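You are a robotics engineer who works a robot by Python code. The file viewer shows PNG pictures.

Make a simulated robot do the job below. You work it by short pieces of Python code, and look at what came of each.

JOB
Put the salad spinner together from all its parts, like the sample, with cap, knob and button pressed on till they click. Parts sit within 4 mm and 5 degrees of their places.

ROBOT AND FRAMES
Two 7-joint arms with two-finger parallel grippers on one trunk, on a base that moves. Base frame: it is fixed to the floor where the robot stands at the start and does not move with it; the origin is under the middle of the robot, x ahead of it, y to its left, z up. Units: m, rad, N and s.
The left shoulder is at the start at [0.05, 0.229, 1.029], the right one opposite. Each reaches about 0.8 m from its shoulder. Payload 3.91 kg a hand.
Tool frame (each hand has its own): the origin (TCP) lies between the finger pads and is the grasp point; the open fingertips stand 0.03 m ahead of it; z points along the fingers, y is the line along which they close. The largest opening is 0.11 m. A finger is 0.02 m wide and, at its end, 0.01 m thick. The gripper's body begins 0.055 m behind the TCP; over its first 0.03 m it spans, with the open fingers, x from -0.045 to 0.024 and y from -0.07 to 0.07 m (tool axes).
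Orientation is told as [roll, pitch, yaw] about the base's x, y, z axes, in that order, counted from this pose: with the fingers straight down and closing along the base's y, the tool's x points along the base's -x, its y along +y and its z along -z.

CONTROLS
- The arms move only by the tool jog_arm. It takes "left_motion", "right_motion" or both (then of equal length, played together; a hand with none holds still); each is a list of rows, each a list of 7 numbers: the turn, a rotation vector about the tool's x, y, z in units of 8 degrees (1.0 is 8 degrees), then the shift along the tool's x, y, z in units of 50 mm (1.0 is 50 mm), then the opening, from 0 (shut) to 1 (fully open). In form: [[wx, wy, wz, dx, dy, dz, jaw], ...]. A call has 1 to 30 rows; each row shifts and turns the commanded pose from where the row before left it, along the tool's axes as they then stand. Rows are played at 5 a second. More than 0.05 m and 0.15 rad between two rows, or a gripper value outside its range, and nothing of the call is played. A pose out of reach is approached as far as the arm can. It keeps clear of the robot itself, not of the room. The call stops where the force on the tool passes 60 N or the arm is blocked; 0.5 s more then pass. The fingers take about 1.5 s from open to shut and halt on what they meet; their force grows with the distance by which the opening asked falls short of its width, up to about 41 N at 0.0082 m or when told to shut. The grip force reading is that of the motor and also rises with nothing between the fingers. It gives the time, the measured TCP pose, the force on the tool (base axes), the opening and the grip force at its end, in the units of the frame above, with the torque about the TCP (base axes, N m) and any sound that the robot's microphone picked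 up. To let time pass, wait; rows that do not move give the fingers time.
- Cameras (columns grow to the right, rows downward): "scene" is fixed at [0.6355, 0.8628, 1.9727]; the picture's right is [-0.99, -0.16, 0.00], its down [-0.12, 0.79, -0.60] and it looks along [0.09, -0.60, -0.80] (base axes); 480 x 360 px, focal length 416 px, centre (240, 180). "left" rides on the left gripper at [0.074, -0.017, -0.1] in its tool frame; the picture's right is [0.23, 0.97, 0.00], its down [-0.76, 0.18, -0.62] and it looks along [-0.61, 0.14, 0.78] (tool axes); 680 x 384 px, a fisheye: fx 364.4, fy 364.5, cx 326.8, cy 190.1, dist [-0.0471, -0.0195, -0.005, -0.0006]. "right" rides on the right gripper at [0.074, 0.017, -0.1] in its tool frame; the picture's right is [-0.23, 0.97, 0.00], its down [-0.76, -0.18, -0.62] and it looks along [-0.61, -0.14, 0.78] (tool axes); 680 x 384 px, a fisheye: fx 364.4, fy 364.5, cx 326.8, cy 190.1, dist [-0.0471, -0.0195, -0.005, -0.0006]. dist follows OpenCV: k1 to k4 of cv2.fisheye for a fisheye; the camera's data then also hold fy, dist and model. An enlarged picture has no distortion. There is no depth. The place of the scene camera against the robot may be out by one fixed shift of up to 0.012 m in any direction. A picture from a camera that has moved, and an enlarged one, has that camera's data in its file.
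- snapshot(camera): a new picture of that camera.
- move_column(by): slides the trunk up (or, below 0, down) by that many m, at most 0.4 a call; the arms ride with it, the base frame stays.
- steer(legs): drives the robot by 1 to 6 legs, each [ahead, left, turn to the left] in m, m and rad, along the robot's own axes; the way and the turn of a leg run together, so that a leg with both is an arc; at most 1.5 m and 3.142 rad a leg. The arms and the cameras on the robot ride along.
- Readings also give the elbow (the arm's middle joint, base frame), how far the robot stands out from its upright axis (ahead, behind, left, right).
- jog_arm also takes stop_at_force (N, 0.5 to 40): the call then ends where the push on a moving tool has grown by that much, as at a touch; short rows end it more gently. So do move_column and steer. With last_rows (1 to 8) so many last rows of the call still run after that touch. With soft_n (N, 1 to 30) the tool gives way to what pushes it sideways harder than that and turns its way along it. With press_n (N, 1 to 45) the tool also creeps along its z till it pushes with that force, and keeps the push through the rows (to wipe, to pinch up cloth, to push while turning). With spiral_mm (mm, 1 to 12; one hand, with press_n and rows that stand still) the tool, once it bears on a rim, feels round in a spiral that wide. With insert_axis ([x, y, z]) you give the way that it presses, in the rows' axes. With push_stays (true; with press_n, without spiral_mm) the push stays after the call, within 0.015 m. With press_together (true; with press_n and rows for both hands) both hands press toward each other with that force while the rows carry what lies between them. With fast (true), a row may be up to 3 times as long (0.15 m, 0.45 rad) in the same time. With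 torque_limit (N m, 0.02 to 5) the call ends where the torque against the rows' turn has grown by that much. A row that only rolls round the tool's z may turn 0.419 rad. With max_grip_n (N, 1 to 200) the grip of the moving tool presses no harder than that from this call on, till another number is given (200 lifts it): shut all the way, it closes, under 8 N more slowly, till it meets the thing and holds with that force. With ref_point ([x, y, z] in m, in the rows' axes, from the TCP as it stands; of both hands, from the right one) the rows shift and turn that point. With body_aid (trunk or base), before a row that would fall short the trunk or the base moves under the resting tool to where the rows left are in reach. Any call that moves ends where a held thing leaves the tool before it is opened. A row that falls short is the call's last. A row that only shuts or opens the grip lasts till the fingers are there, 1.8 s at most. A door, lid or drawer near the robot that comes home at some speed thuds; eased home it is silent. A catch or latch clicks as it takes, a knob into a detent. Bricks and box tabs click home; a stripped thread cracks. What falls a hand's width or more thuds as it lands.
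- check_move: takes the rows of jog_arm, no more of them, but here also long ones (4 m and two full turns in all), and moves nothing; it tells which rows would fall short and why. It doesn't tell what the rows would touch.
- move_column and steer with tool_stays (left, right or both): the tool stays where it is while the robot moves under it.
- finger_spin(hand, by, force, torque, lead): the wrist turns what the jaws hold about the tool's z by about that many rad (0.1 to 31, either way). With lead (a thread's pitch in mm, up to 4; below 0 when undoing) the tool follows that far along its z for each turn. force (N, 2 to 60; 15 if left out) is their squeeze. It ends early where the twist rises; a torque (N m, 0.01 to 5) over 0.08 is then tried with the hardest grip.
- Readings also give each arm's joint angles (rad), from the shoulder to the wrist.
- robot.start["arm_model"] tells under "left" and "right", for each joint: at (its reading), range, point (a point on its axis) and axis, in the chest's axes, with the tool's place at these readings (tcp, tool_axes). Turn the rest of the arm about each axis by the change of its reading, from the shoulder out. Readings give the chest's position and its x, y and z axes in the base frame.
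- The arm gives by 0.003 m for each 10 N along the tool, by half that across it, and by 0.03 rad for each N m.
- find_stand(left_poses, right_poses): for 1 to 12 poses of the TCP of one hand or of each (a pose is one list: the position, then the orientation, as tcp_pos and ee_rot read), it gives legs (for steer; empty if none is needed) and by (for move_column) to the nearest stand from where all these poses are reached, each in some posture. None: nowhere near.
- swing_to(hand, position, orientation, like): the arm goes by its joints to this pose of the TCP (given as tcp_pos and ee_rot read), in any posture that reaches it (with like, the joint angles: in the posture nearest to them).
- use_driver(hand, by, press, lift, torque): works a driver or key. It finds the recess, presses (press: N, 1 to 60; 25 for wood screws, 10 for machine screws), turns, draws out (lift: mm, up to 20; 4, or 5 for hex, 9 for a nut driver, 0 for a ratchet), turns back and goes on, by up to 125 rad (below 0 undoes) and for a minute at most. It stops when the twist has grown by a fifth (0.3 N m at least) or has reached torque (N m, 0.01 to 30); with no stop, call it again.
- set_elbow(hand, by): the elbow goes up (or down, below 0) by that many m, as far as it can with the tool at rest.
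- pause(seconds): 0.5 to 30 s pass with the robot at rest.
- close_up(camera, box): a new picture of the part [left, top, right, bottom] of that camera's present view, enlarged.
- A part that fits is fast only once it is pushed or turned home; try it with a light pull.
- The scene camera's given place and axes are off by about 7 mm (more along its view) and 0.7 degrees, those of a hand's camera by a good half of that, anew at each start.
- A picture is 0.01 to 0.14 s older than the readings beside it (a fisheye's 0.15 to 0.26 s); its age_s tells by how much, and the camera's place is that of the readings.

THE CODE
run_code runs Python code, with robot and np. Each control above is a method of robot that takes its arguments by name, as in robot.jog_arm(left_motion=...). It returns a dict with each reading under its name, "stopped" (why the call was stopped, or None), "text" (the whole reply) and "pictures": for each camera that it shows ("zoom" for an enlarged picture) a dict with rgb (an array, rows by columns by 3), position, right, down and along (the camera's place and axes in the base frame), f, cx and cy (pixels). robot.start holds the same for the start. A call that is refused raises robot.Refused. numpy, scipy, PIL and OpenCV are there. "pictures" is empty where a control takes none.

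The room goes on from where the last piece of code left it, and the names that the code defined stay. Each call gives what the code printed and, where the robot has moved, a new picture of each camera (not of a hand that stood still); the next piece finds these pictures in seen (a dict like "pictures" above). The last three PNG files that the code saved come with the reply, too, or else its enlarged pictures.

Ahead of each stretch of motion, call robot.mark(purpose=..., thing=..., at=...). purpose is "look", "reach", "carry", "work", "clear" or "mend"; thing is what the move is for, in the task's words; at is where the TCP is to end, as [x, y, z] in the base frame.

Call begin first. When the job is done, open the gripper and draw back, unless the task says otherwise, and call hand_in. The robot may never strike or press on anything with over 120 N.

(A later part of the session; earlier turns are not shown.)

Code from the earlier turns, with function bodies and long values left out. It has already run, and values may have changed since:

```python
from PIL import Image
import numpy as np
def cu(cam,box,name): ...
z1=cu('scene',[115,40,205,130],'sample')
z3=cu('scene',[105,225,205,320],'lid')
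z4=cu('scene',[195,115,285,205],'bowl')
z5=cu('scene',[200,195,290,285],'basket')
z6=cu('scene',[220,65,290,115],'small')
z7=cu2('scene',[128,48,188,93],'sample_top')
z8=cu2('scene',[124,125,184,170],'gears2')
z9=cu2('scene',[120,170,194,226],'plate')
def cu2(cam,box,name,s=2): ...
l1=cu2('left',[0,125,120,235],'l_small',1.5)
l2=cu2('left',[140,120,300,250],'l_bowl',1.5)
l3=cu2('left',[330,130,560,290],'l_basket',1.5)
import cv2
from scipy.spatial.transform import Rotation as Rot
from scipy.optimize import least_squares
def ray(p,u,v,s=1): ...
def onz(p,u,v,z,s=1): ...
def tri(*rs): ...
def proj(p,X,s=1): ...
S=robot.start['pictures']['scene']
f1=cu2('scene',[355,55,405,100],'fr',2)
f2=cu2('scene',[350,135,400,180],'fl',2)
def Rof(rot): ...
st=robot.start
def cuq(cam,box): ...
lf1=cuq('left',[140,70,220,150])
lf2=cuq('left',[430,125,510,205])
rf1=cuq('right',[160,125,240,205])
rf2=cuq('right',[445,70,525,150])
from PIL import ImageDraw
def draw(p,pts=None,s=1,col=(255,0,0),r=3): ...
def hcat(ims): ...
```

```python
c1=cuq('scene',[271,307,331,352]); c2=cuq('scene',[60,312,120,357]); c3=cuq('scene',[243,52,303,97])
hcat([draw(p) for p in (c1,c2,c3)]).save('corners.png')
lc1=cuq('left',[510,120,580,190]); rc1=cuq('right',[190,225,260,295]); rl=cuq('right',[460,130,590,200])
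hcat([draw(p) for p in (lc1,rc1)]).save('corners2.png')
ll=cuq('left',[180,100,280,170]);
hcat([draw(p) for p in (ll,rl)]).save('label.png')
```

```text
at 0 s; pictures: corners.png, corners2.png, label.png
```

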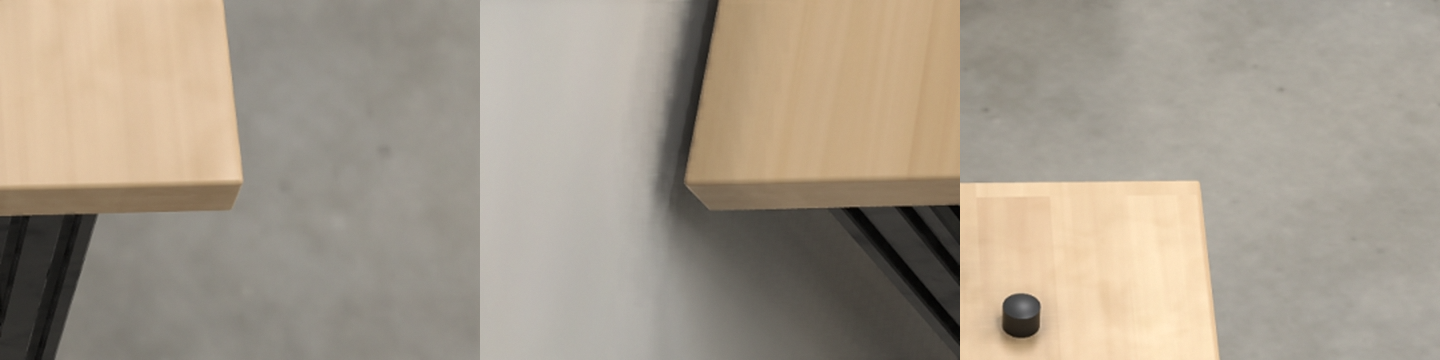

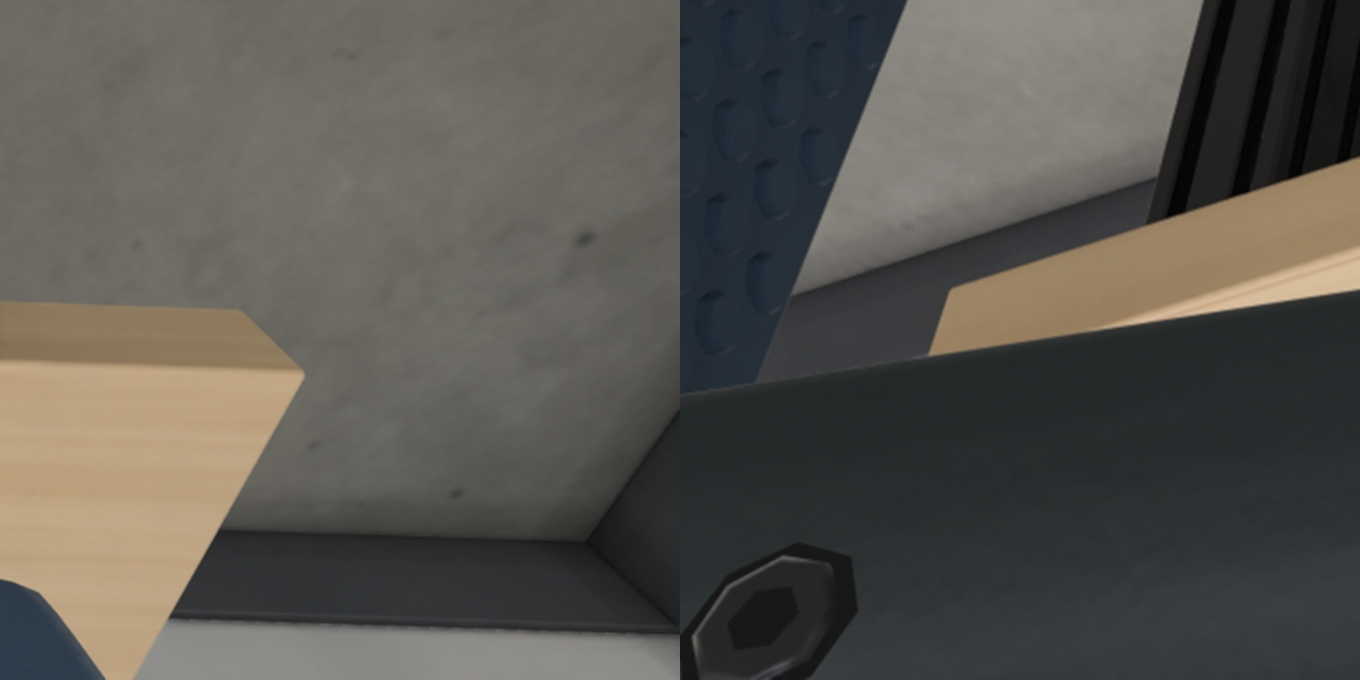

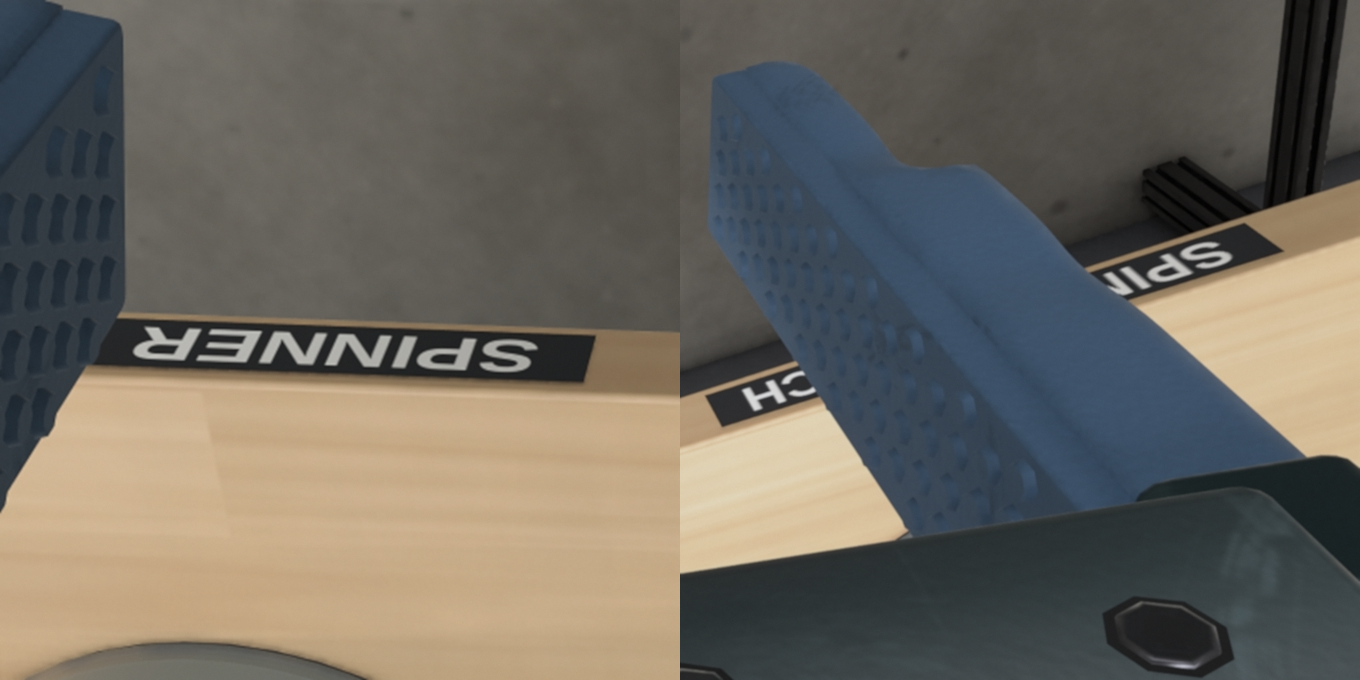

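```python
CAL={'scene':np.zeros(6),'left':np.zeros(6),'right':np.zeros(6)}
def fix(p,cam,c=None):
    c=CAL[cam] if c is None else c
    M=np.stack([p['right'],p['down'],p['along']],1).astype(float)
    U,_,Vt=np.linalg.svd(M);M=U@Vt
    M2=M@Rot.from_rotvec(c[:3]).as_matrix()
    q=dict(p);q['position']=np.array(p['position'])+M@c[3:];q['right'],q['down'],q['along']=M2.T
    return q
OBS=[] # cam,pic,name,u,v,sigma(rad)
def ob(cam,p,name,u,v,s=1,sig=0.0008): OBS.append((cam,p,name,u/s,v/s,sig))
ob('scene',c1,'A',242.5,182);ob('left',lc1,'A',306,374);ob('scene',c1,'Ab',232,209.5);ob('left',lc1,'Ab',241,311)
ob('scene',c2,'B',204,183);ob('scene',c2,'Bb',229,210);ob('scene',c3,'C',239,180.5)
ob('right',rc1,'Cb',270,289);ob('left',l1,'Cb',22,301,1.5,0.002)
ob('left',ll,'L1',595,336);ob('right',rl,'L1',564,224);ob('left',ll,'L2',584,381);ob('right',rl,'L2',603,251)
for n,a,b in(('button',(329,244),(425,451)),('cap',(210.5,180),(386,571)),('knob',(124,113),(334,689))):
    ob('scene',z6,n,*a);ob('left',l1,n,*b,1.5,0.0015)
ob('scene',z4,'pin',238,221);ob('left',l2,'pin',500,783,1.5,0.0015)
ob('scene',z4,'disc',238,231);ob('left',l2,'disc',507,745,1.5)
ob('scene',z5,'cone',248.5,212.5);ob('left',l3,'cone',232,556,1.5)
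TOBS=[] # cam,pic,R,t,(sx,sy,outer),gap,u,v,sig
def tob(cam,p,rd,h,k,u,v,s=1,sig=0.002): TOBS.append((cam,p,Rof(rd[h+'_ee_rot']),np.array(rd[h+'_tcp_pos']),k,rd[h+'_finger_gap'],u/s,v/s,sig))
tob('left',lf1,st,'left',(1,-1,0),496,208,sig=0.005);tob('left',lf1,st,'left',(-1,-1,0),499,503,sig=0.005);tob('left',lf2,st,'left',(1,1,0),267,184,sig=0.005);tob('left',lf2,st,'left',(-1,1,0),125,442,sig=0.005)
tob('right',rf1,st,'right',(1,-1,0),408,163,sig=0.005);tob('right',rf1,st,'right',(-1,-1,0),537,421,sig=0.005);tob('right',rf2,st,'right',(1,1,0),158,231,sig=0.005);tob('right',rf2,st,'right',(-1,1,0),149,500,sig=0.005)
tob('scene',f1,st,'right',(-1,-1,0),281,245,2,0.001);tob('scene',f2,st,'left',(-1,-1,0),320,113,2,0.001)
tob('scene',f1,st,'right',(0,1,1),340,621,2,0.001);tob('scene',f2,st,'left',(0,1,1),395,659,2,0.001)
def angres(q,X,u,v):
    o,d=ray(q,u,v);w=X-o;w=w/np.linalg.norm(w)
    e=w-d
    return np.array([e@q['right'],e@q['down'],e@q['along']])
def solve_ba(extra=None,verbose=True):
    names=sorted({o[2] for o in OBS})
    x0=[CAL['scene'],CAL['left'],CAL['right'],np.zeros(4)]
    for n in names:
        if n in PT: x0.append(PT[n])
        else:
            o=[o for o in OBS if o[2]==n][0]; x0.append(onz(fix(o[1],o[0]),o[3],o[4],0.8))
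    x0=np.concatenate(x0)
    def unpack(x):
        return {'scene':x[:6],'left':x[6:12],'right':x[12:18]},x[18:22],{n:x[22+3*i:25+3*i] for i,n in enumerate(names)}
    def res(x):
        C,g,P=unpack(x);r=[]
        r+=list(C['scene'][:3]/0.012)+list(C['scene'][3:]/np.array([.009,.009,.014]))
        for h in('left','right'): r+=list(C[h][:3]/0.007)+list(C[h][3:]/np.array([.003,.003,.006]))
        r+=list(g/np.array([.0005,.0007,.001,.003]))
        for cam,p,n,u,v,sig in OBS: r+=list(angres(fix(p,cam,C[cam]),P[n],u,v)/sig)
        for cam,p,R,t,k,gap,u,v,sig in TOBS:
            X=t+R@np.array([k[0]*(0.01+g[0]),k[1]*(gap/2+g[1]+k[2]*(0.007+g[3])),0.03+g[2]])
            r+=list(angres(fix(p,cam,C[cam]),X,u,v)/sig)
        for a in 'ABC': r+=list((P[a]-P[a+'b'])[:2]/0.0005)
        r+=[(P['A'][2]-P[b][2])/.0003 for b in 'BC']+[(P['Ab'][2]-P[b+'b'][2])/.0003 for b in 'BC']
        r.append((P['B']-P['A'])@(P['C']-P['A'])/0.0005)
        if extra: r+=extra(P)
        return np.array(r)
    s=least_squares(res,x0,x_scale=0.01,loss='soft_l1',f_scale=2)
    C,g,P=unpack(s.x);CAL.update(C);PT.update(P)
    sd=np.sqrt(np.diag(np.linalg.pinv(s.jac.T@s.jac)));Cs,gs,Ps=unpack(sd)
    if verbose:
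        print('cost',s.cost,'g',g)
        for k in C: print(k,C[k],Cs[k])
        for k in P: print(k,P[k],Ps[k])
    return s
PT={}
s=solve_ba()
print(np.round(s.fun,1))
```

```text
cost 6.15193591121104 g [-0.0002  0.0007 -0.      0.0023]
scene [-0.0061 -0.0025 -0.007  -0.0044  0.0155  0.0008] [0.0043 0.0039 0.0035 0.0053 0.0051 0.0092]
left [-0.0048 -0.0047  0.0004 -0.0043 -0.0003  0.0051] [0.0043 0.0031 0.0026 0.0007 0.0009 0.0015]
right [ 0.0008  0.0006 -0.0038 -0.0023  0.0023 -0.0007] [0.0039 0.0055 0.0026 0.001  0.001  0.0019]
A [0.5245 0.4922 0.7779] [0.0023 0.0039 0.0035]
Ab [0.5246 0.4922 0.7474] [0.0023 0.0039 0.0037]
B [1.1154 0.6047 0.7779] [0.0072 0.0049 0.0035]
Bb [1.1154 0.6048 0.7474] [0.0072 0.005  0.0037]
C [ 0.7308 -0.59    0.7779] [0.0029 0.0041 0.0035]
Cb [ 0.7308 -0.59    0.7474] [0.0029 0.0041 0.0037]
L1 [0.6091 0.0494 0.7505] [0.0026 0.0013 0.0041]
L2 [0.609  0.0497 0.7715] [0.0026 0.0012 0.0039]
button [ 0.7311 -0.4083  0.7956] [0.0032 0.0046 0.0045]
cap [ 0.8101 -0.4591  0.7906] [0.0037 0.005  0.0047]
cone [0.7116 0.2766 0.7989] [0.003  0.0023 0.0036]
disc [ 0.7847 -0.0188  0.7899] [0.0034 0.0016 0.004 ]
knob [ 0.8684 -0.487   0.8119] [0.0041 0.0052 0.0047]
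pin [ 0.7843 -0.0171  0.8058] [0.0034 0.0018 0.0039]
[-0.5 -0.2 -0.6 -0.5  1.7  0.1 -0.7 -0.7  0.1 -1.4 -0.1  0.8  0.1  0.1 -0.5 -0.8  0.8 -0.1 -0.4  1.  -0.   0.8 -0.2  0.   0.  -0.1  0.   0.1 -0.2
 -0.4  0.2  0.2 -0.1 -0.1 -0.   0.3 -0.1  0.  -0.1  0.   0.2 -0.3 -0.1  0.1  0.   0.   0.1 -0.3  0.1 -0.   0.1  0.  -0.  -0.1 -0.   0.  -0.  -0.
  0.   0.   0.  -0.   0.2  0.  -0.1  0.  -0.1  0.  -0.1 -0.   0.  -0.   0.1  0.1 -0.2 -0.1  0.1 -0.1  0.2  0.1  0.6  0.  -0.3  0.2 -0.1  0.   0.1
  0.  -0.   0.  -0.   0.1  0.1 -0.  -0.1  0.1  0.   0.1  0.   0.1  0.2  0.1  0.1 -0.1 -0.2  0.  -0.2 -0.1  0.1 -0.2 -0.1 -0.1  0.   0.1  0.  -0.1
 -0.1  0.   0.1  0.4  0.1 -0.2 -0.   0.   0.3  0.3 -0.1 -0.1 -0.3 -0.  -0.1 -0.2  0.  -0.1 -0.  -0.  -0.  -0.   0.1 -0.   0.1  0.  -0.   0.1]
at 0 s; pictures: none, as the robot has not moved
```

```python
print(np.linalg.norm(PT['A']-PT['B']),np.linalg.norm(PT['A']-PT['C']),np.arctan2(*(PT['B']-PT['A'])[[1,0]]))
ZT=0.779
def circ(c,r,n=72,a0=0,a1=2*np.pi):
    a=np.linspace(a0,a1,n,endpoint=False); return np.stack([c[0]+r*np.cos(a),c[1]+r*np.sin(a),np.full(n,c[2])],1)
def fitc(p,px,z,s=1):
    P=np.array([onz(p,u,v,z,s) for u,v in px])
    f=least_squares(lambda x:np.hypot(P[:,0]-x[0],P[:,1]-x[1])-x[2],[*P.mean(0)[:2],0.05])
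    return f.x,np.abs(f.fun).max()
F=lambda p:fix(p,'scene')
print('bowl base outer',fitc(F(z4),[(239,164),(143,240),(332,240),(238,316)],ZT+0.002))
for z in(0.88,0.89,0.9,0.91,0.92): print('bowl rim',z,fitc(F(z4),[(107,151),(372,151),(240,51),(240,254)],z))
for z in(0.87,0.88,0.89,0.9): print('basket rim',z,fitc(F(z5),[(121,168),(381,170),(250,54),(250,285)],z),fitc(fix(l3,'left'),[(30,657),(290,517),(506,655),(480,728),(130,555),(450,560)],z,1.5))
for z in(0.785,0.79,0.8): 
    print('plate',z,fitc(F(z9),[(112,385),(843,325),(520,60),(430,657)],z,2),onz(F(z9),476,343,z,2))
    print('lid',z,fitc(F(z3),[(98,197),(388,165),(262,48),(222,316)],z),onz(F(z3),244,174.5,z))
    print(' axle base',onz(F(z3),221,118,z),'ring',fitc(F(z3),[(247,238),(291,234),(270,215),(267,257)],z+0.008))
print('pinion',onz(F(z8),230,209,ZT+0.012,2),fitc(F(z8),[(158,204),(304,212),(226,155),(234,262)],ZT+0.012,2))
print('gear',onz(F(z8),599,430,ZT+0.012,2),fitc(F(z8),[(419,441),(781,422),(628,297),(575,569)],ZT+0.012,2),onz(F(z8),575,342,ZT+0.012,2))
for z in(0.94,0.96,0.98): print('sample lid',z,fitc(F(z1),[(103,155),(350,145),(240,74),(222,227)],z))
```

```text
0.6015388944648578 1.1016419721522401 0.18824675269715918
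bowl base outer (array([ 0.7851, -0.0186,  0.0851]), np.float64(0.0005558401382912276))
bowl rim 0.88 (array([ 0.787 , -0.0394,  0.1135]), np.float64(0.0002779999960403068))
bowl rim 0.89 (array([ 0.7856, -0.0309,  0.1125]), np.float64(0.00027543231217513897))
bowl rim 0.9 (array([ 0.7842, -0.0225,  0.1114]), np.float64(0.0002728646285755504))
bowl rim 0.91 (array([ 0.7828, -0.014 ,  0.1104]), np.float64(0.00027029694508301505))
bowl rim 0.92 (array([ 0.7815, -0.0056,  0.1093]), np.float64(0.0002677292611849291))
basket rim 0.87 (array([0.7115, 0.2731, 0.097 ]), np.float64(0.0002943825209822809)) (array([0.7184, 0.2806, 0.0982]), np.float64(0.0005049093304121677))
basket rim 0.88 (array([0.7109, 0.2786, 0.0962]), np.float64(0.00029168840713000854)) (array([0.7071, 0.2747, 0.0953]), np.float64(0.000490126531577359))
basket rim 0.89 (array([0.7102, 0.2841, 0.0953]), np.float64(0.000288994293319092)) (array([0.6959, 0.2687, 0.0924]), np.float64(0.000475343732723732))
basket rim 0.9 (array([0.7095, 0.2897, 0.0944]), np.float64(0.00028630017932741725)) (array([0.6847, 0.2628, 0.0896]), np.float64(0.0004605609335552041))
plate 0.785 (array([1.0475, 0.1273, 0.0964]), np.float64(0.00025515915657625676)) [1.0486 0.1264 0.785 ]
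lid 0.785 (array([0.9736, 0.3914, 0.115 ]), np.float64(0.00018567174518027696)) [0.9737 0.3912 0.785 ]
 axle base [1.0063 0.3462 0.785 ] ring (array([0.9378, 0.4406, 0.017 ]), np.float64(5.139464101235752e-05))
plate 0.79 (array([1.0457, 0.1305, 0.096 ]), np.float64(0.00025407585111278386)) [1.0469 0.1296 0.79  ]
lid 0.79 (array([0.9722, 0.3934, 0.1145]), np.float64(0.00018488345577059861)) [0.9722 0.3932 0.79  ]
 axle base [1.0047 0.3485 0.79  ] ring (array([0.9365, 0.4425, 0.017 ]), np.float64(5.1174947105391694e-05))
plate 0.8 (array([1.0423, 0.1368, 0.0952]), np.float64(0.00025190923958441636)) [1.0434 0.1359 0.8   ]
lid 0.8 (array([0.9693, 0.3975, 0.1135]), np.float64(0.00018330687709317006)) [0.9694 0.3973 0.8   ]
 axle base [1.0016 0.3529 0.8   ] ring (array([0.934 , 0.4462, 0.0168]), np.float64(5.073555929268475e-05))
pinion [ 1.191  -0.1192  0.791 ] (array([ 1.1908, -0.1195,  0.0175]), np.float64(4.132829568860574e-05))
gear [ 1.0856 -0.0669  0.791 ] (array([ 1.0853, -0.0667,  0.0415]), np.float64(0.00014592319296827944)) [ 1.0986 -0.0921  0.791 ]
sample lid 0.94 (array([ 1.1478, -0.3031,  0.1128]), np.float64(0.0027356312650360093))
sample lid 0.96 (array([ 1.1379, -0.2801,  0.1106]), np.float64(0.0026821324158678994))
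sample lid 0.98 (array([ 1.1279, -0.257 ,  0.1084]), np.float64(0.0026286335610272715))
at 0 s; pictures: none, as the robot has not moved
```

```python
TH=0.188
U=np.array([np.cos(TH),np.sin(TH),0]);V=np.array([-np.sin(TH),np.cos(TH),0]);Z=np.array([0,0,1.])
def fs(**k):
    try:
        r=robot.find_stand(**k);print(r['text'] if r else r)
    except Exception as e: print('ERR',e)
fs(right_poses=[[1.191,-0.119,0.812,0,0,TH]])
fs(right_poses=[[1.191,-0.119,0.812,0,-0.5,TH]])
fs(right_poses=[[1.0855,-0.067,0.812,0,0,TH]])
fs(left_poses=[[1.046,0.13,0.83,0,0,TH]])
fs(left_poses=[[0.9365,0.4425,0.83,0,0,TH]])
fs(right_poses=[[1.191,-0.119,0.812,0,0,TH],[0.785,-0.0186,0.95,0,0,TH]])
rb=cu2('scene',[300,100,480,360],'robot',2)
```

```text
legs: [[0.45, -0.225, 0.0], [0.0, 0.0, 1.571]]
by: 0.0
legs: [[0.45, -0.075, 0.0], [0.0, 0.0, 0.524]]
by: 0.0
legs: [[0.375, 0.0, 0.0], [0.0, 0.0, 1.047]]
by: 0.0
legs: [[0.45, -0.15, 0.0], [0.0, 0.0, -0.262]]
by: 0.0
legs: [[0.45, 0.0, 0.0]]
by: 0.0
legs: [[0.45, -0.225, 0.0], [0.0, 0.0, 1.571]]
by: -0.1
robot (360, 480, 3) {'position': array([0.6355, 0.8628, 1.9727]), 'right': array([-0.9878, -0.1559,  0.    ]), 'down': array([-0.1244,  0.7884, -0.6024]), 'along': array([ 0.0939, -0.5951, -0.7982]), 'f': 575.3, 'cx': 147.7, 'cy': 110.8, 'age_s': 0.04}
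at 0 s; pictures: scene, robot.png
```

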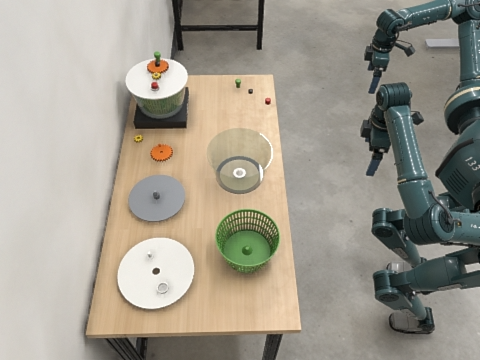

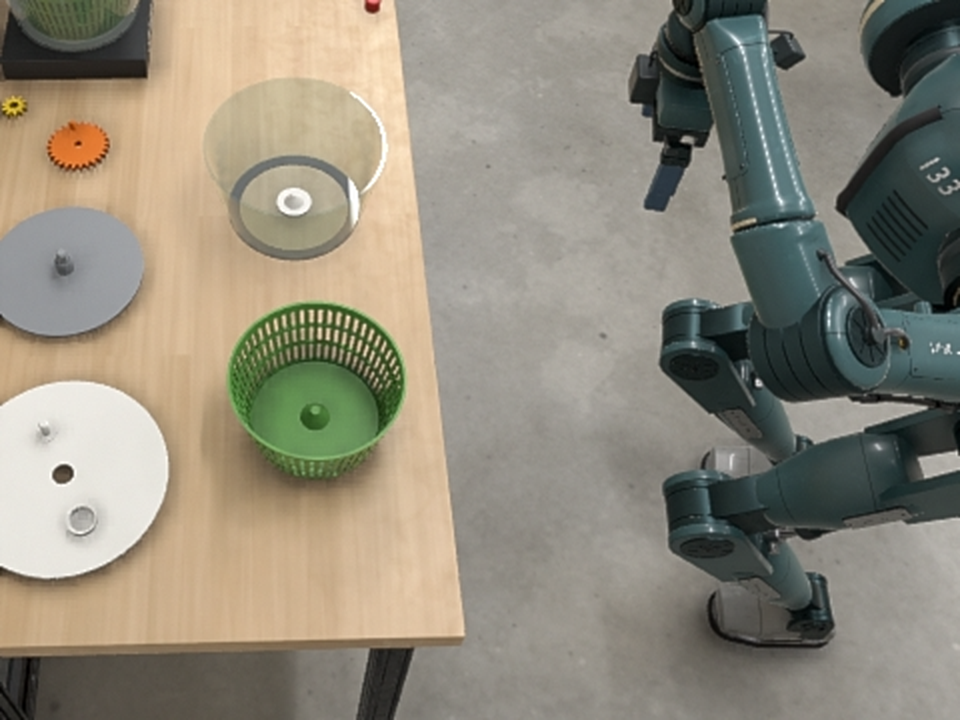

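```python
AM=st['arm_model']
def fk(h,q):
    m=AM[h];R=np.eye(3);t=np.zeros(3);pts=[];axs=[]
    for i in range(7):
        a=np.array(m['axis'][i]);a/=np.linalg.norm(a);p=np.array(m['point'][i])
        pts.append(R@p+t);axs.append(R@a)
        th=q[i]-m['at'][i];K=np.array([[0,-a[2],a[1]],[a[2],0,-a[0]],[-a[1],a[0],0]])
        Ri=np.eye(3)+np.sin(th)*K+(1-np.cos(th))*K@K
        t=R@(p-Ri@p)+t;R=R@Ri
    return R@np.array(m['tcp'])+t,R@np.array(m['tool_axes']).T,np.array(pts),np.array(axs)
def Rz(a): return Rot.from_euler('z',a).as_matrix()
def ik(h,pos,R,q0,it=80):
    lo,hi=np.array(AM[h]['range']).T;q=np.array(q0,float);mid=(lo+hi)/2
    for k in range(it):
        p,Rq,pts,axs=fk(h,q)
        e=np.r_[pos-p,0.3*Rot.from_matrix(R@Rq.T).as_rotvec()]
        J=np.vstack([np.cross(axs,p-pts).T,0.3*axs.T])
        Ji=J.T@np.linalg.inv(J@J.T+1e-4*np.eye(6))
        g=np.exp(-(q-lo)/0.25)-np.exp(-(hi-q)/0.25)
        dq=Ji@e+(np.eye(7)-Ji@J)@g*(0.3 if k<it-10 else 0)
        q=np.clip(q+dq*min(1,0.3/max(1e-9,np.abs(dq).max())),lo,hi)
    return q,np.linalg.norm(e),np.minimum(q-lo,hi-q).min()
def tochest(stand,pos,R):
    x,y,a,z=stand;return Rz(-a)@(np.array(pos)-[x,y,z]),Rz(-a)@R
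def reach(h,stand,pos,rot,q0=None):
    p,R=tochest(stand,pos,Rof(rot) if np.size(rot)==3 else rot)
    q,e,m=ik(h,p,R,AM[h]['at'] if q0 is None else q0)
    el=Rz(stand[2])@fk(h,q)[2][3]+[stand[0],stand[1],stand[3]]
    return q,round(e,4),round(m,2),el
def uv(u,v,z=0): return U*u+V*v+Z*z
BOWL=np.array([0.785,-0.0186,0]);BASK=np.array([0.7114,0.2765,0])
for su,sv,sa,sz in[(0.43,-0.14,-0.2,1.029),(0.43,-0.14,-0.2,1.15),(0.43,-0.14,-0.2,1.22)]:
    stand=[*uv(su,sv)[:2],TH+sa,sz];print('stand',stand)
    for n,p,y in[('bask left rim',BASK+V*0.095+Z*0.88,TH),('bask up',BASK+V*0.095+Z*1.03,TH),('bowl up',BOWL+V*0.095+Z*1.03,TH),('bowl',BOWL+V*0.095+Z*0.89,TH),('plate',[1.046,0.13,0.83],TH),('plate over',BOWL+Z*0.99,TH),('ring',[0.9365,0.4425,0.825],0.63),('lid over',BOWL+V*0.06+Z*1.0,TH)]:
        print('  ',n,*reach('left',stand,p,[0,0,y]))
# sample's direction
p=F(z7)
for z in(0.95,):
    a=onz(p,478,283,z+0.014,2);b=onz(p,429,632,z+0.008,2);c=onz(p,454,436,z+0.014,2);k=onz(p,484,203,z+0.014,2)
    print(a,b,c,k,np.degrees(np.arctan2(*(a-b)[[1,0]])),np.degrees(np.arctan2(*(k-a)[[1,0]])))
```

```text
stand [np.float64(0.4485886265321779), np.float64(-0.05716855906854894), -0.01200000000000001, 1.029]
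   bask left rim [ 1.0767  2.0076 -1.0478  2.3235 -1.3763  1.4826 -2.5807] 0.0 0.19 [0.4079 0.4606 1.0925]
   bask up [ 0.7697  2.1258 -0.3607  2.109  -0.9796  1.7518 -2.6574] 0.0 0.26 [0.4085 0.4396 1.155 ]
   bowl up [ 2.3375  0.7329 -1.7356  2.0883 -0.9065  1.6109 -1.6209] 0.0 0.4 [0.6814 0.3618 1.1956]
   bowl [ 1.9762  0.7668 -1.7991  2.2942 -1.3138  1.4261 -1.4665] 0.0 0.22 [0.7231 0.3697 1.1182]
   plate [ 1.6555  0.4488 -1.7745  1.0619 -1.4223  1.463  -2.3445] 0.0 0.54 [0.7898 0.2846 1.0493]
   plate over [ 2.2065  0.4236 -1.7295  1.9596 -0.9925  1.4708 -1.4827] 0.0 0.54 [0.7385 0.2778 1.199 ]
   ring [ 1.6296  1.1959 -1.7015  1.2812 -1.5285  1.5041 -2.4173] 0.0 0.5 [0.6366 0.4508 1.0341]
   lid over [ 2.2535  0.6246 -1.7362  2.0838 -0.9736  1.5254 -1.5435] 0.0 0.43 [0.7095 0.334  1.1924]
stand [np.float64(0.4485886265321779), np.float64(-0.05716855906854894), -0.01200000000000001, 1.15]
   bask left rim [ 1.0028  1.8909 -1.4359  2.2927 -1.7162  1.152  -2.4968] 0.0 0.22 [0.44   0.4725 1.1946]
   bask up [ 1.022   2.03   -0.9034  2.3024 -1.2875  1.5358 -2.5948] 0.0 0.21 [0.406  0.4573 1.2249]
   bowl up [ 2.0336  0.7662 -1.7894  2.2794 -1.2481  1.4432 -1.486 ] 0.0 0.23 [0.7177 0.3695 1.2519]
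   bowl [ 1.5646  0.7584 -1.8359  2.2795 -1.7521  1.3702 -1.4018] 0.0 0.23 [0.742  0.3676 1.1433]
   plate [ 1.3904  0.3992 -1.6907  0.9442 -1.596   1.3197 -2.3836] 0.0 0.62 [0.7907 0.27   1.095 ]
   plate over [ 1.9026  0.4176 -1.795   2.0832 -1.3439  1.3521 -1.3354] 0.0 0.43 [0.7795 0.2758 1.2407]
   ring [ 1.2834  1.1243 -1.5951  1.1726 -1.5758  1.2612 -2.4491] 0.0 0.55 [0.6501 0.4404 1.1064]
   lid over [ 1.9399  0.6322 -1.801   2.2289 -1.3379  1.3875 -1.4009] 0.0 0.28 [0.749  0.3357 1.2401]
stand [np.float64(0.4485886265321779), np.float64(-0.05716855906854894), -0.01200000000000001, 1.22]
   bask left rim [ 0.8593  1.7607 -1.533   2.1921 -1.8876  0.9647 -2.4079] 0.0 0.32 [0.4761 0.4798 1.246 ]
   bask up [ 1.1085  1.9788 -1.2258  2.3346 -1.4988  1.3876 -2.5613] 0.0 0.18 [0.4132 0.4643 1.2732]
   bowl up [ 1.81    0.7653 -1.8215  2.3111 -1.4989  1.394  -1.424 ] 0.0 0.2 [0.7352 0.3692 1.2713]
   bowl [ 1.3246  0.7431 -1.8296  2.1881 -1.9744  1.3401 -1.4254] 0.0 0.33 [0.7365 0.3639 1.1562]
   plate [ 1.2483  0.311  -1.6507  0.7562 -1.6578  1.2261 -2.4691] 0.0 0.53 [0.7874 0.2437 1.123 ]
   plate over [ 1.6942  0.4096 -1.8303  2.0792 -1.5732  1.3325 -1.2867] 0.0 0.43 [0.7931 0.2735 1.2508]
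   ring [ 1.123   1.0242 -1.5624  1.0174 -1.572   1.13   -2.5074] 0.0 0.49 [0.6651 0.4237 1.143 ]
   lid over [ 1.7185  0.6258 -1.8341  2.2332 -1.5843  1.3584 -1.3487] 0.0 0.28 [0.7638 0.334  1.2535]
[ 1.1498 -0.3385  0.964 ] [ 1.1292 -0.2244  0.958 ] [ 1.1398 -0.2841  0.964 ] [ 1.1567 -0.3676  0.964 ] -79.78905593936523 -76.60436307010382
at 0 s; pictures: none, as the robot has not moved
```

```python
z10=cu2('scene',[122,246,192,298],'lid2')
z11=cu2('scene',[210,205,286,280],'basket2')
z12=cu2('scene',[120,75,196,132],'sample2')
for r in(0.072,0.075,0.078):
    print(r,proj(fix(l3,'left'),circ([0.7114,0.2765,ZT],r,360),1.5)[:,1].min(), proj(F(z5),circ([0.7114,0.2765,ZT],r,360))[:,1].max())
```

```text
lid2 (360, 480, 3) {'position': array([0.6355, 0.8628, 1.9727]), 'right': array([-0.9878, -0.1559,  0.    ]), 'down': array([-0.1244,  0.7884, -0.6024]), 'along': array([ 0.0939, -0.5951, -0.7982]), 'f': 2849.0, 'cx': 809.1, 'cy': -450.9, 'age_s': 0.04}
basket2 (360, 480, 3) {'position': array([0.6355, 0.8628, 1.9727]), 'right': array([-0.9878, -0.1559,  0.    ]), 'down': array([-0.1244,  0.7884, -0.6024]), 'along': array([ 0.0939, -0.5951, -0.7982]), 'f': 1994.3, 'cx': 201.6, 'cy': -120.0, 'age_s': 0.04}
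sample2 (360, 480, 3) {'position': array([0.6355, 0.8628, 1.9727]), 'right': array([-0.9878, -0.1559,  0.    ]), 'down': array([-0.1244,  0.7884, -0.6024]), 'along': array([ 0.0939, -0.5951, -0.7982]), 'f': 2624.1, 'cx': 757.9, 'cy': 663.2, 'age_s': 0.04}
0.072 402.906809543711 309.78886395409415
0.075 397.3737979441395 313.4745361670258
0.078 391.80265621838277 317.17067287166236
at 0 s; pictures: lid2.png, basket2.png, sample2.png
```

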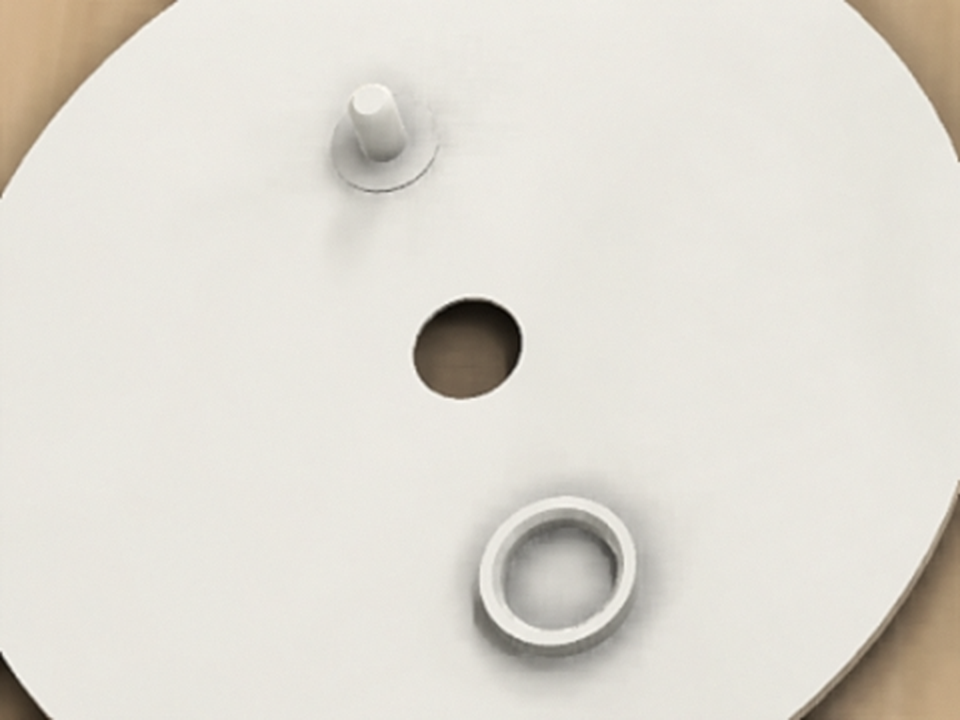

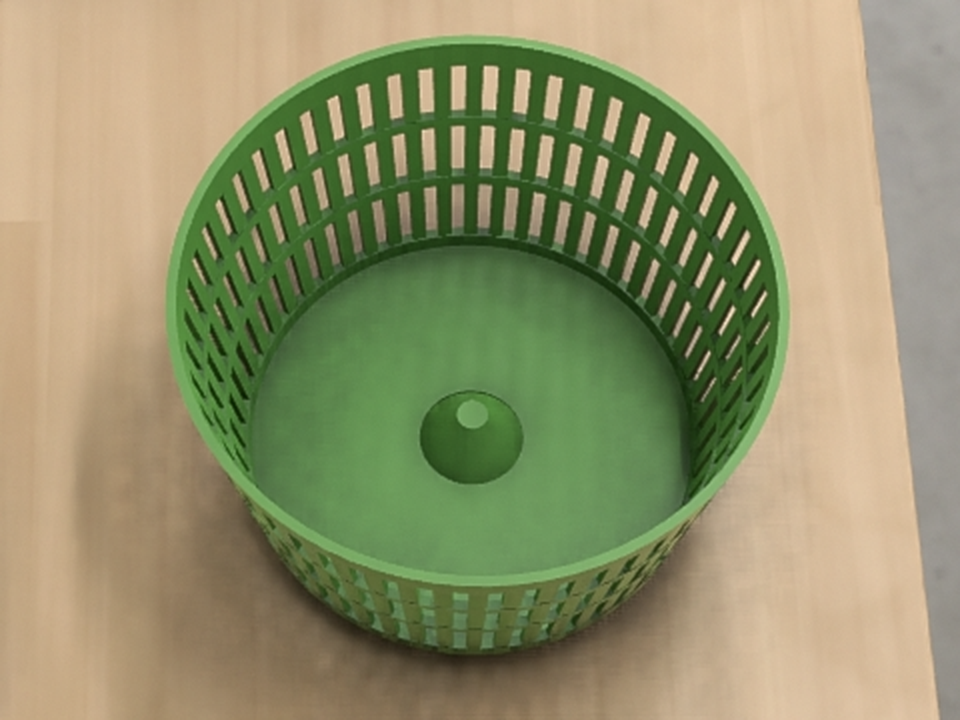

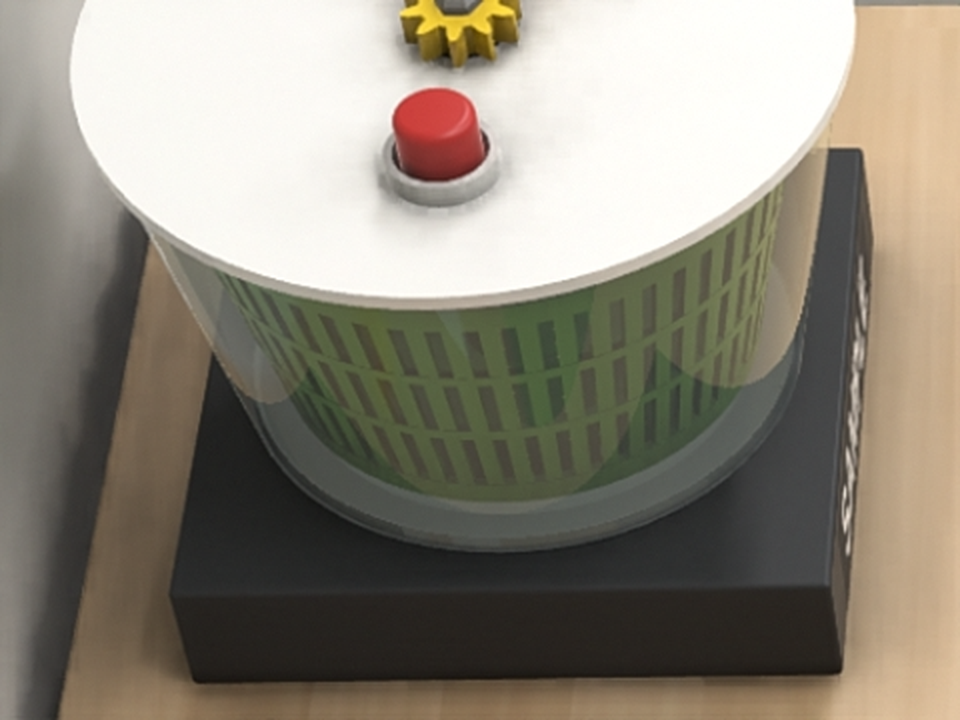

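```python
def tool_ray(p,h,rd,u,v,s=1):
    o,d=ray(fix(p,h),u,v,s);R=Rof(rd[h+'_ee_rot']);t=np.array(rd[h+'_tcp_pos'])
    return R.T@(o-t),R.T@d
for u,v in[(158,231),(218,216),(270,203),(330,218),(400,288),(460,355),(500,388),(560,392),(623,388),(680,430)]:
    o,d=tool_ray(rf2,'right',st,u,v);X=o+d*(0.01-o[0])/d[0];print(round(X[1]-0.0557,4),round(0.03-X[2],4))
for u,v in[(296,167),(400,272),(480,330),(625,455)]:
    o,d=tool_ray(rl,'right',st,u,v);X=o+d*(0.011-o[0])/d[0];print(round(X[1]-0.0557,4),round(0.03-X[2],4))
z13=cu2('scene',[240,128,288,188],'bowlrim',3)
```

```text
-0.0002 0.0007
0.0035 0.0003
0.0067 0.0
0.0088 0.0037
0.0088 0.0141
0.0086 0.0228
0.0088 0.0269
0.0111 0.0284
0.0138 0.0292
0.0142 0.0341
0.0129 0.0312
0.0122 0.0492
0.0131 0.0577
0.0135 0.0721
bowlrim (360, 480, 3) {'position': array([0.6355, 0.8628, 1.9727]), 'right': array([-0.9878, -0.1559,  0.    ]), 'down': array([-0.1244,  0.7884, -0.6024]), 'along': array([ 0.0939, -0.5951, -0.7982]), 'f': 2492.9, 'cx': 96.0, 'cy': 312.0, 'age_s': 0.04}
at 0 s; pictures: bowlrim.png
```

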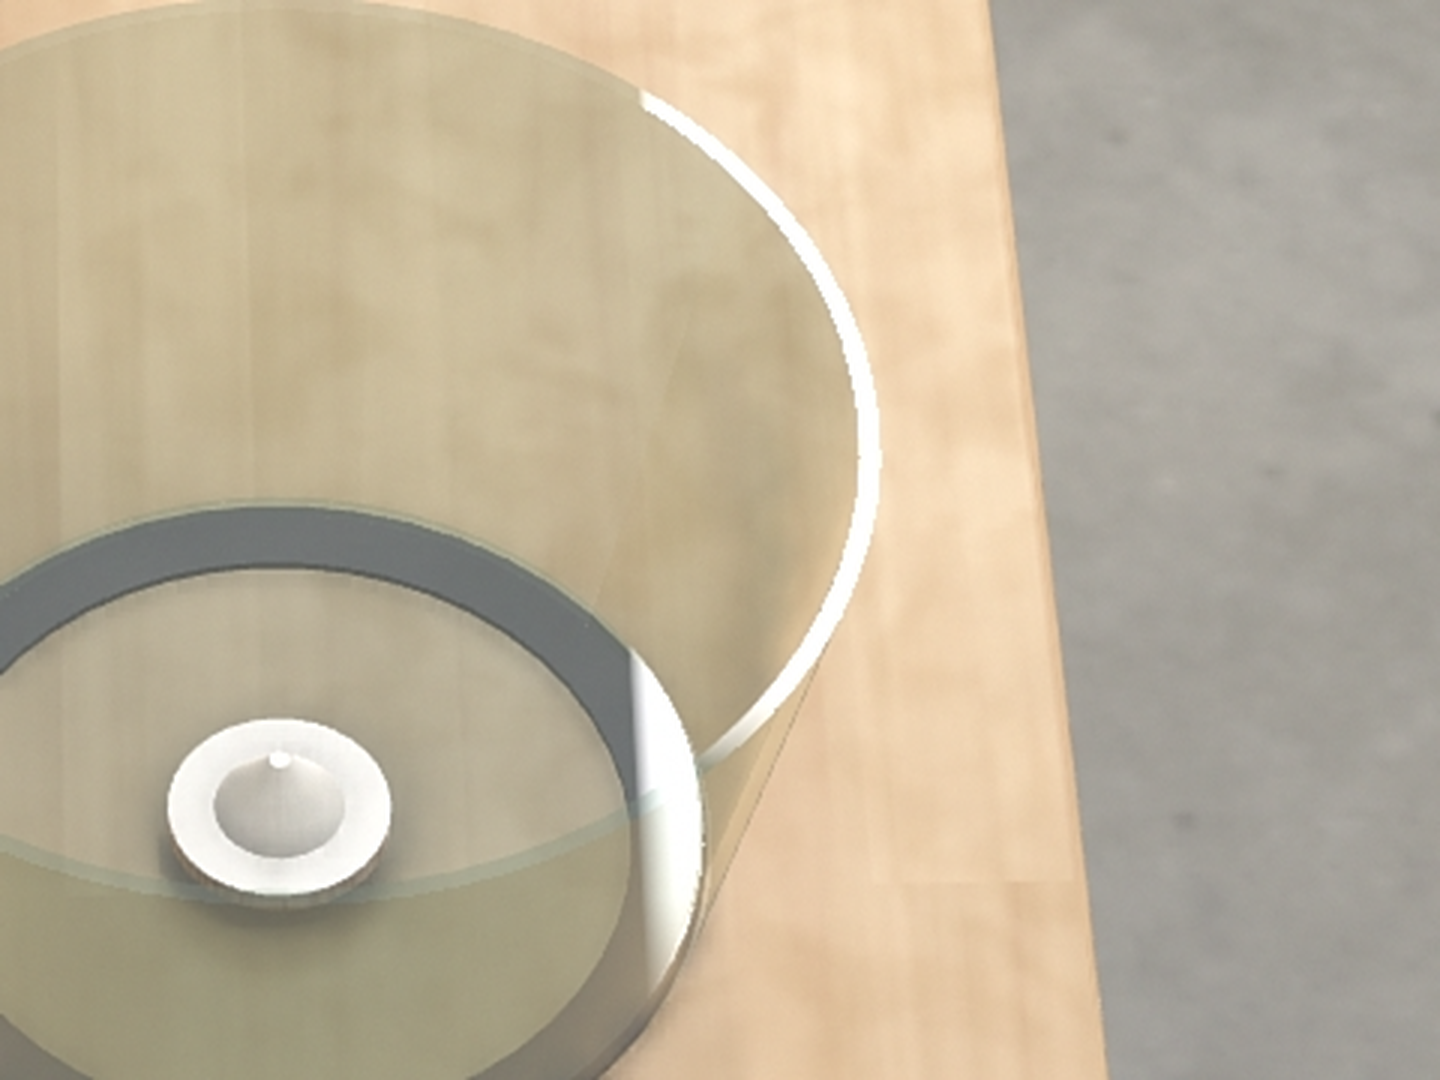

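```python
def touv(X): X=np.array(X); return np.array([X@U,X@V,X[2]])
p=F(z12)
b1,b2=onz(p,193,683,ZT,2),onz(p,841,672,ZT,2);print(touv(b1),touv(b2))
for h in(0.035,0.04,0.045): print(h,touv(onz(p,171,596,ZT+h,2)),touv(onz(p,829,585,ZT+h,2)),touv(onz(p,862,149,ZT+h,2)))
c,_=fitc(p,[(71,60),(856,20),(430,300),(150,215),(780,178)],ZT+0.04+0.129,2);print(c,touv([c[0],c[1],0]))
w=cu2('scene',[150,0,230,80],'wall',2)
h1=cu2('scene',[340,70,440,185],'hand',2)
```

```text
[ 1.1692 -0.3986  0.779 ] [ 0.9691 -0.3988  0.779 ]
0.035 [ 1.1693 -0.4015  0.814 ] [ 0.9694 -0.4017  0.814 ] [ 0.9693 -0.6008  0.814 ]
0.04 [ 1.1676 -0.3965  0.819 ] [ 0.9686 -0.3967  0.819 ] [ 0.9685 -0.595   0.819 ]
0.045 [ 1.166  -0.3915  0.824 ] [ 0.9679 -0.3918  0.824 ] [ 0.9678 -0.5892  0.824 ]
[ 1.1414 -0.2899  0.115 ] [ 1.0671 -0.4981  0.    ]
wall (360, 480, 3) {'position': array([0.6355, 0.8628, 1.9727]), 'right': array([-0.9878, -0.1559,  0.    ]), 'down': array([-0.1244,  0.7884, -0.6024]), 'along': array([ 0.0939, -0.5951, -0.7982]), 'f': 1869.6, 'cx': 465.0, 'cy': 810.0, 'age_s': 0.04}
hand (360, 480, 3) {'position': array([0.6355, 0.8628, 1.9727]), 'right': array([-0.9878, -0.1559,  0.    ]), 'down': array([-0.1244,  0.7884, -0.6024]), 'along': array([ 0.0939, -0.5951, -0.7982]), 'f': 1300.6, 'cx': -229.6, 'cy': 344.3, 'age_s': 0.04}
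at 0 s; pictures: wall.png, hand.png
```

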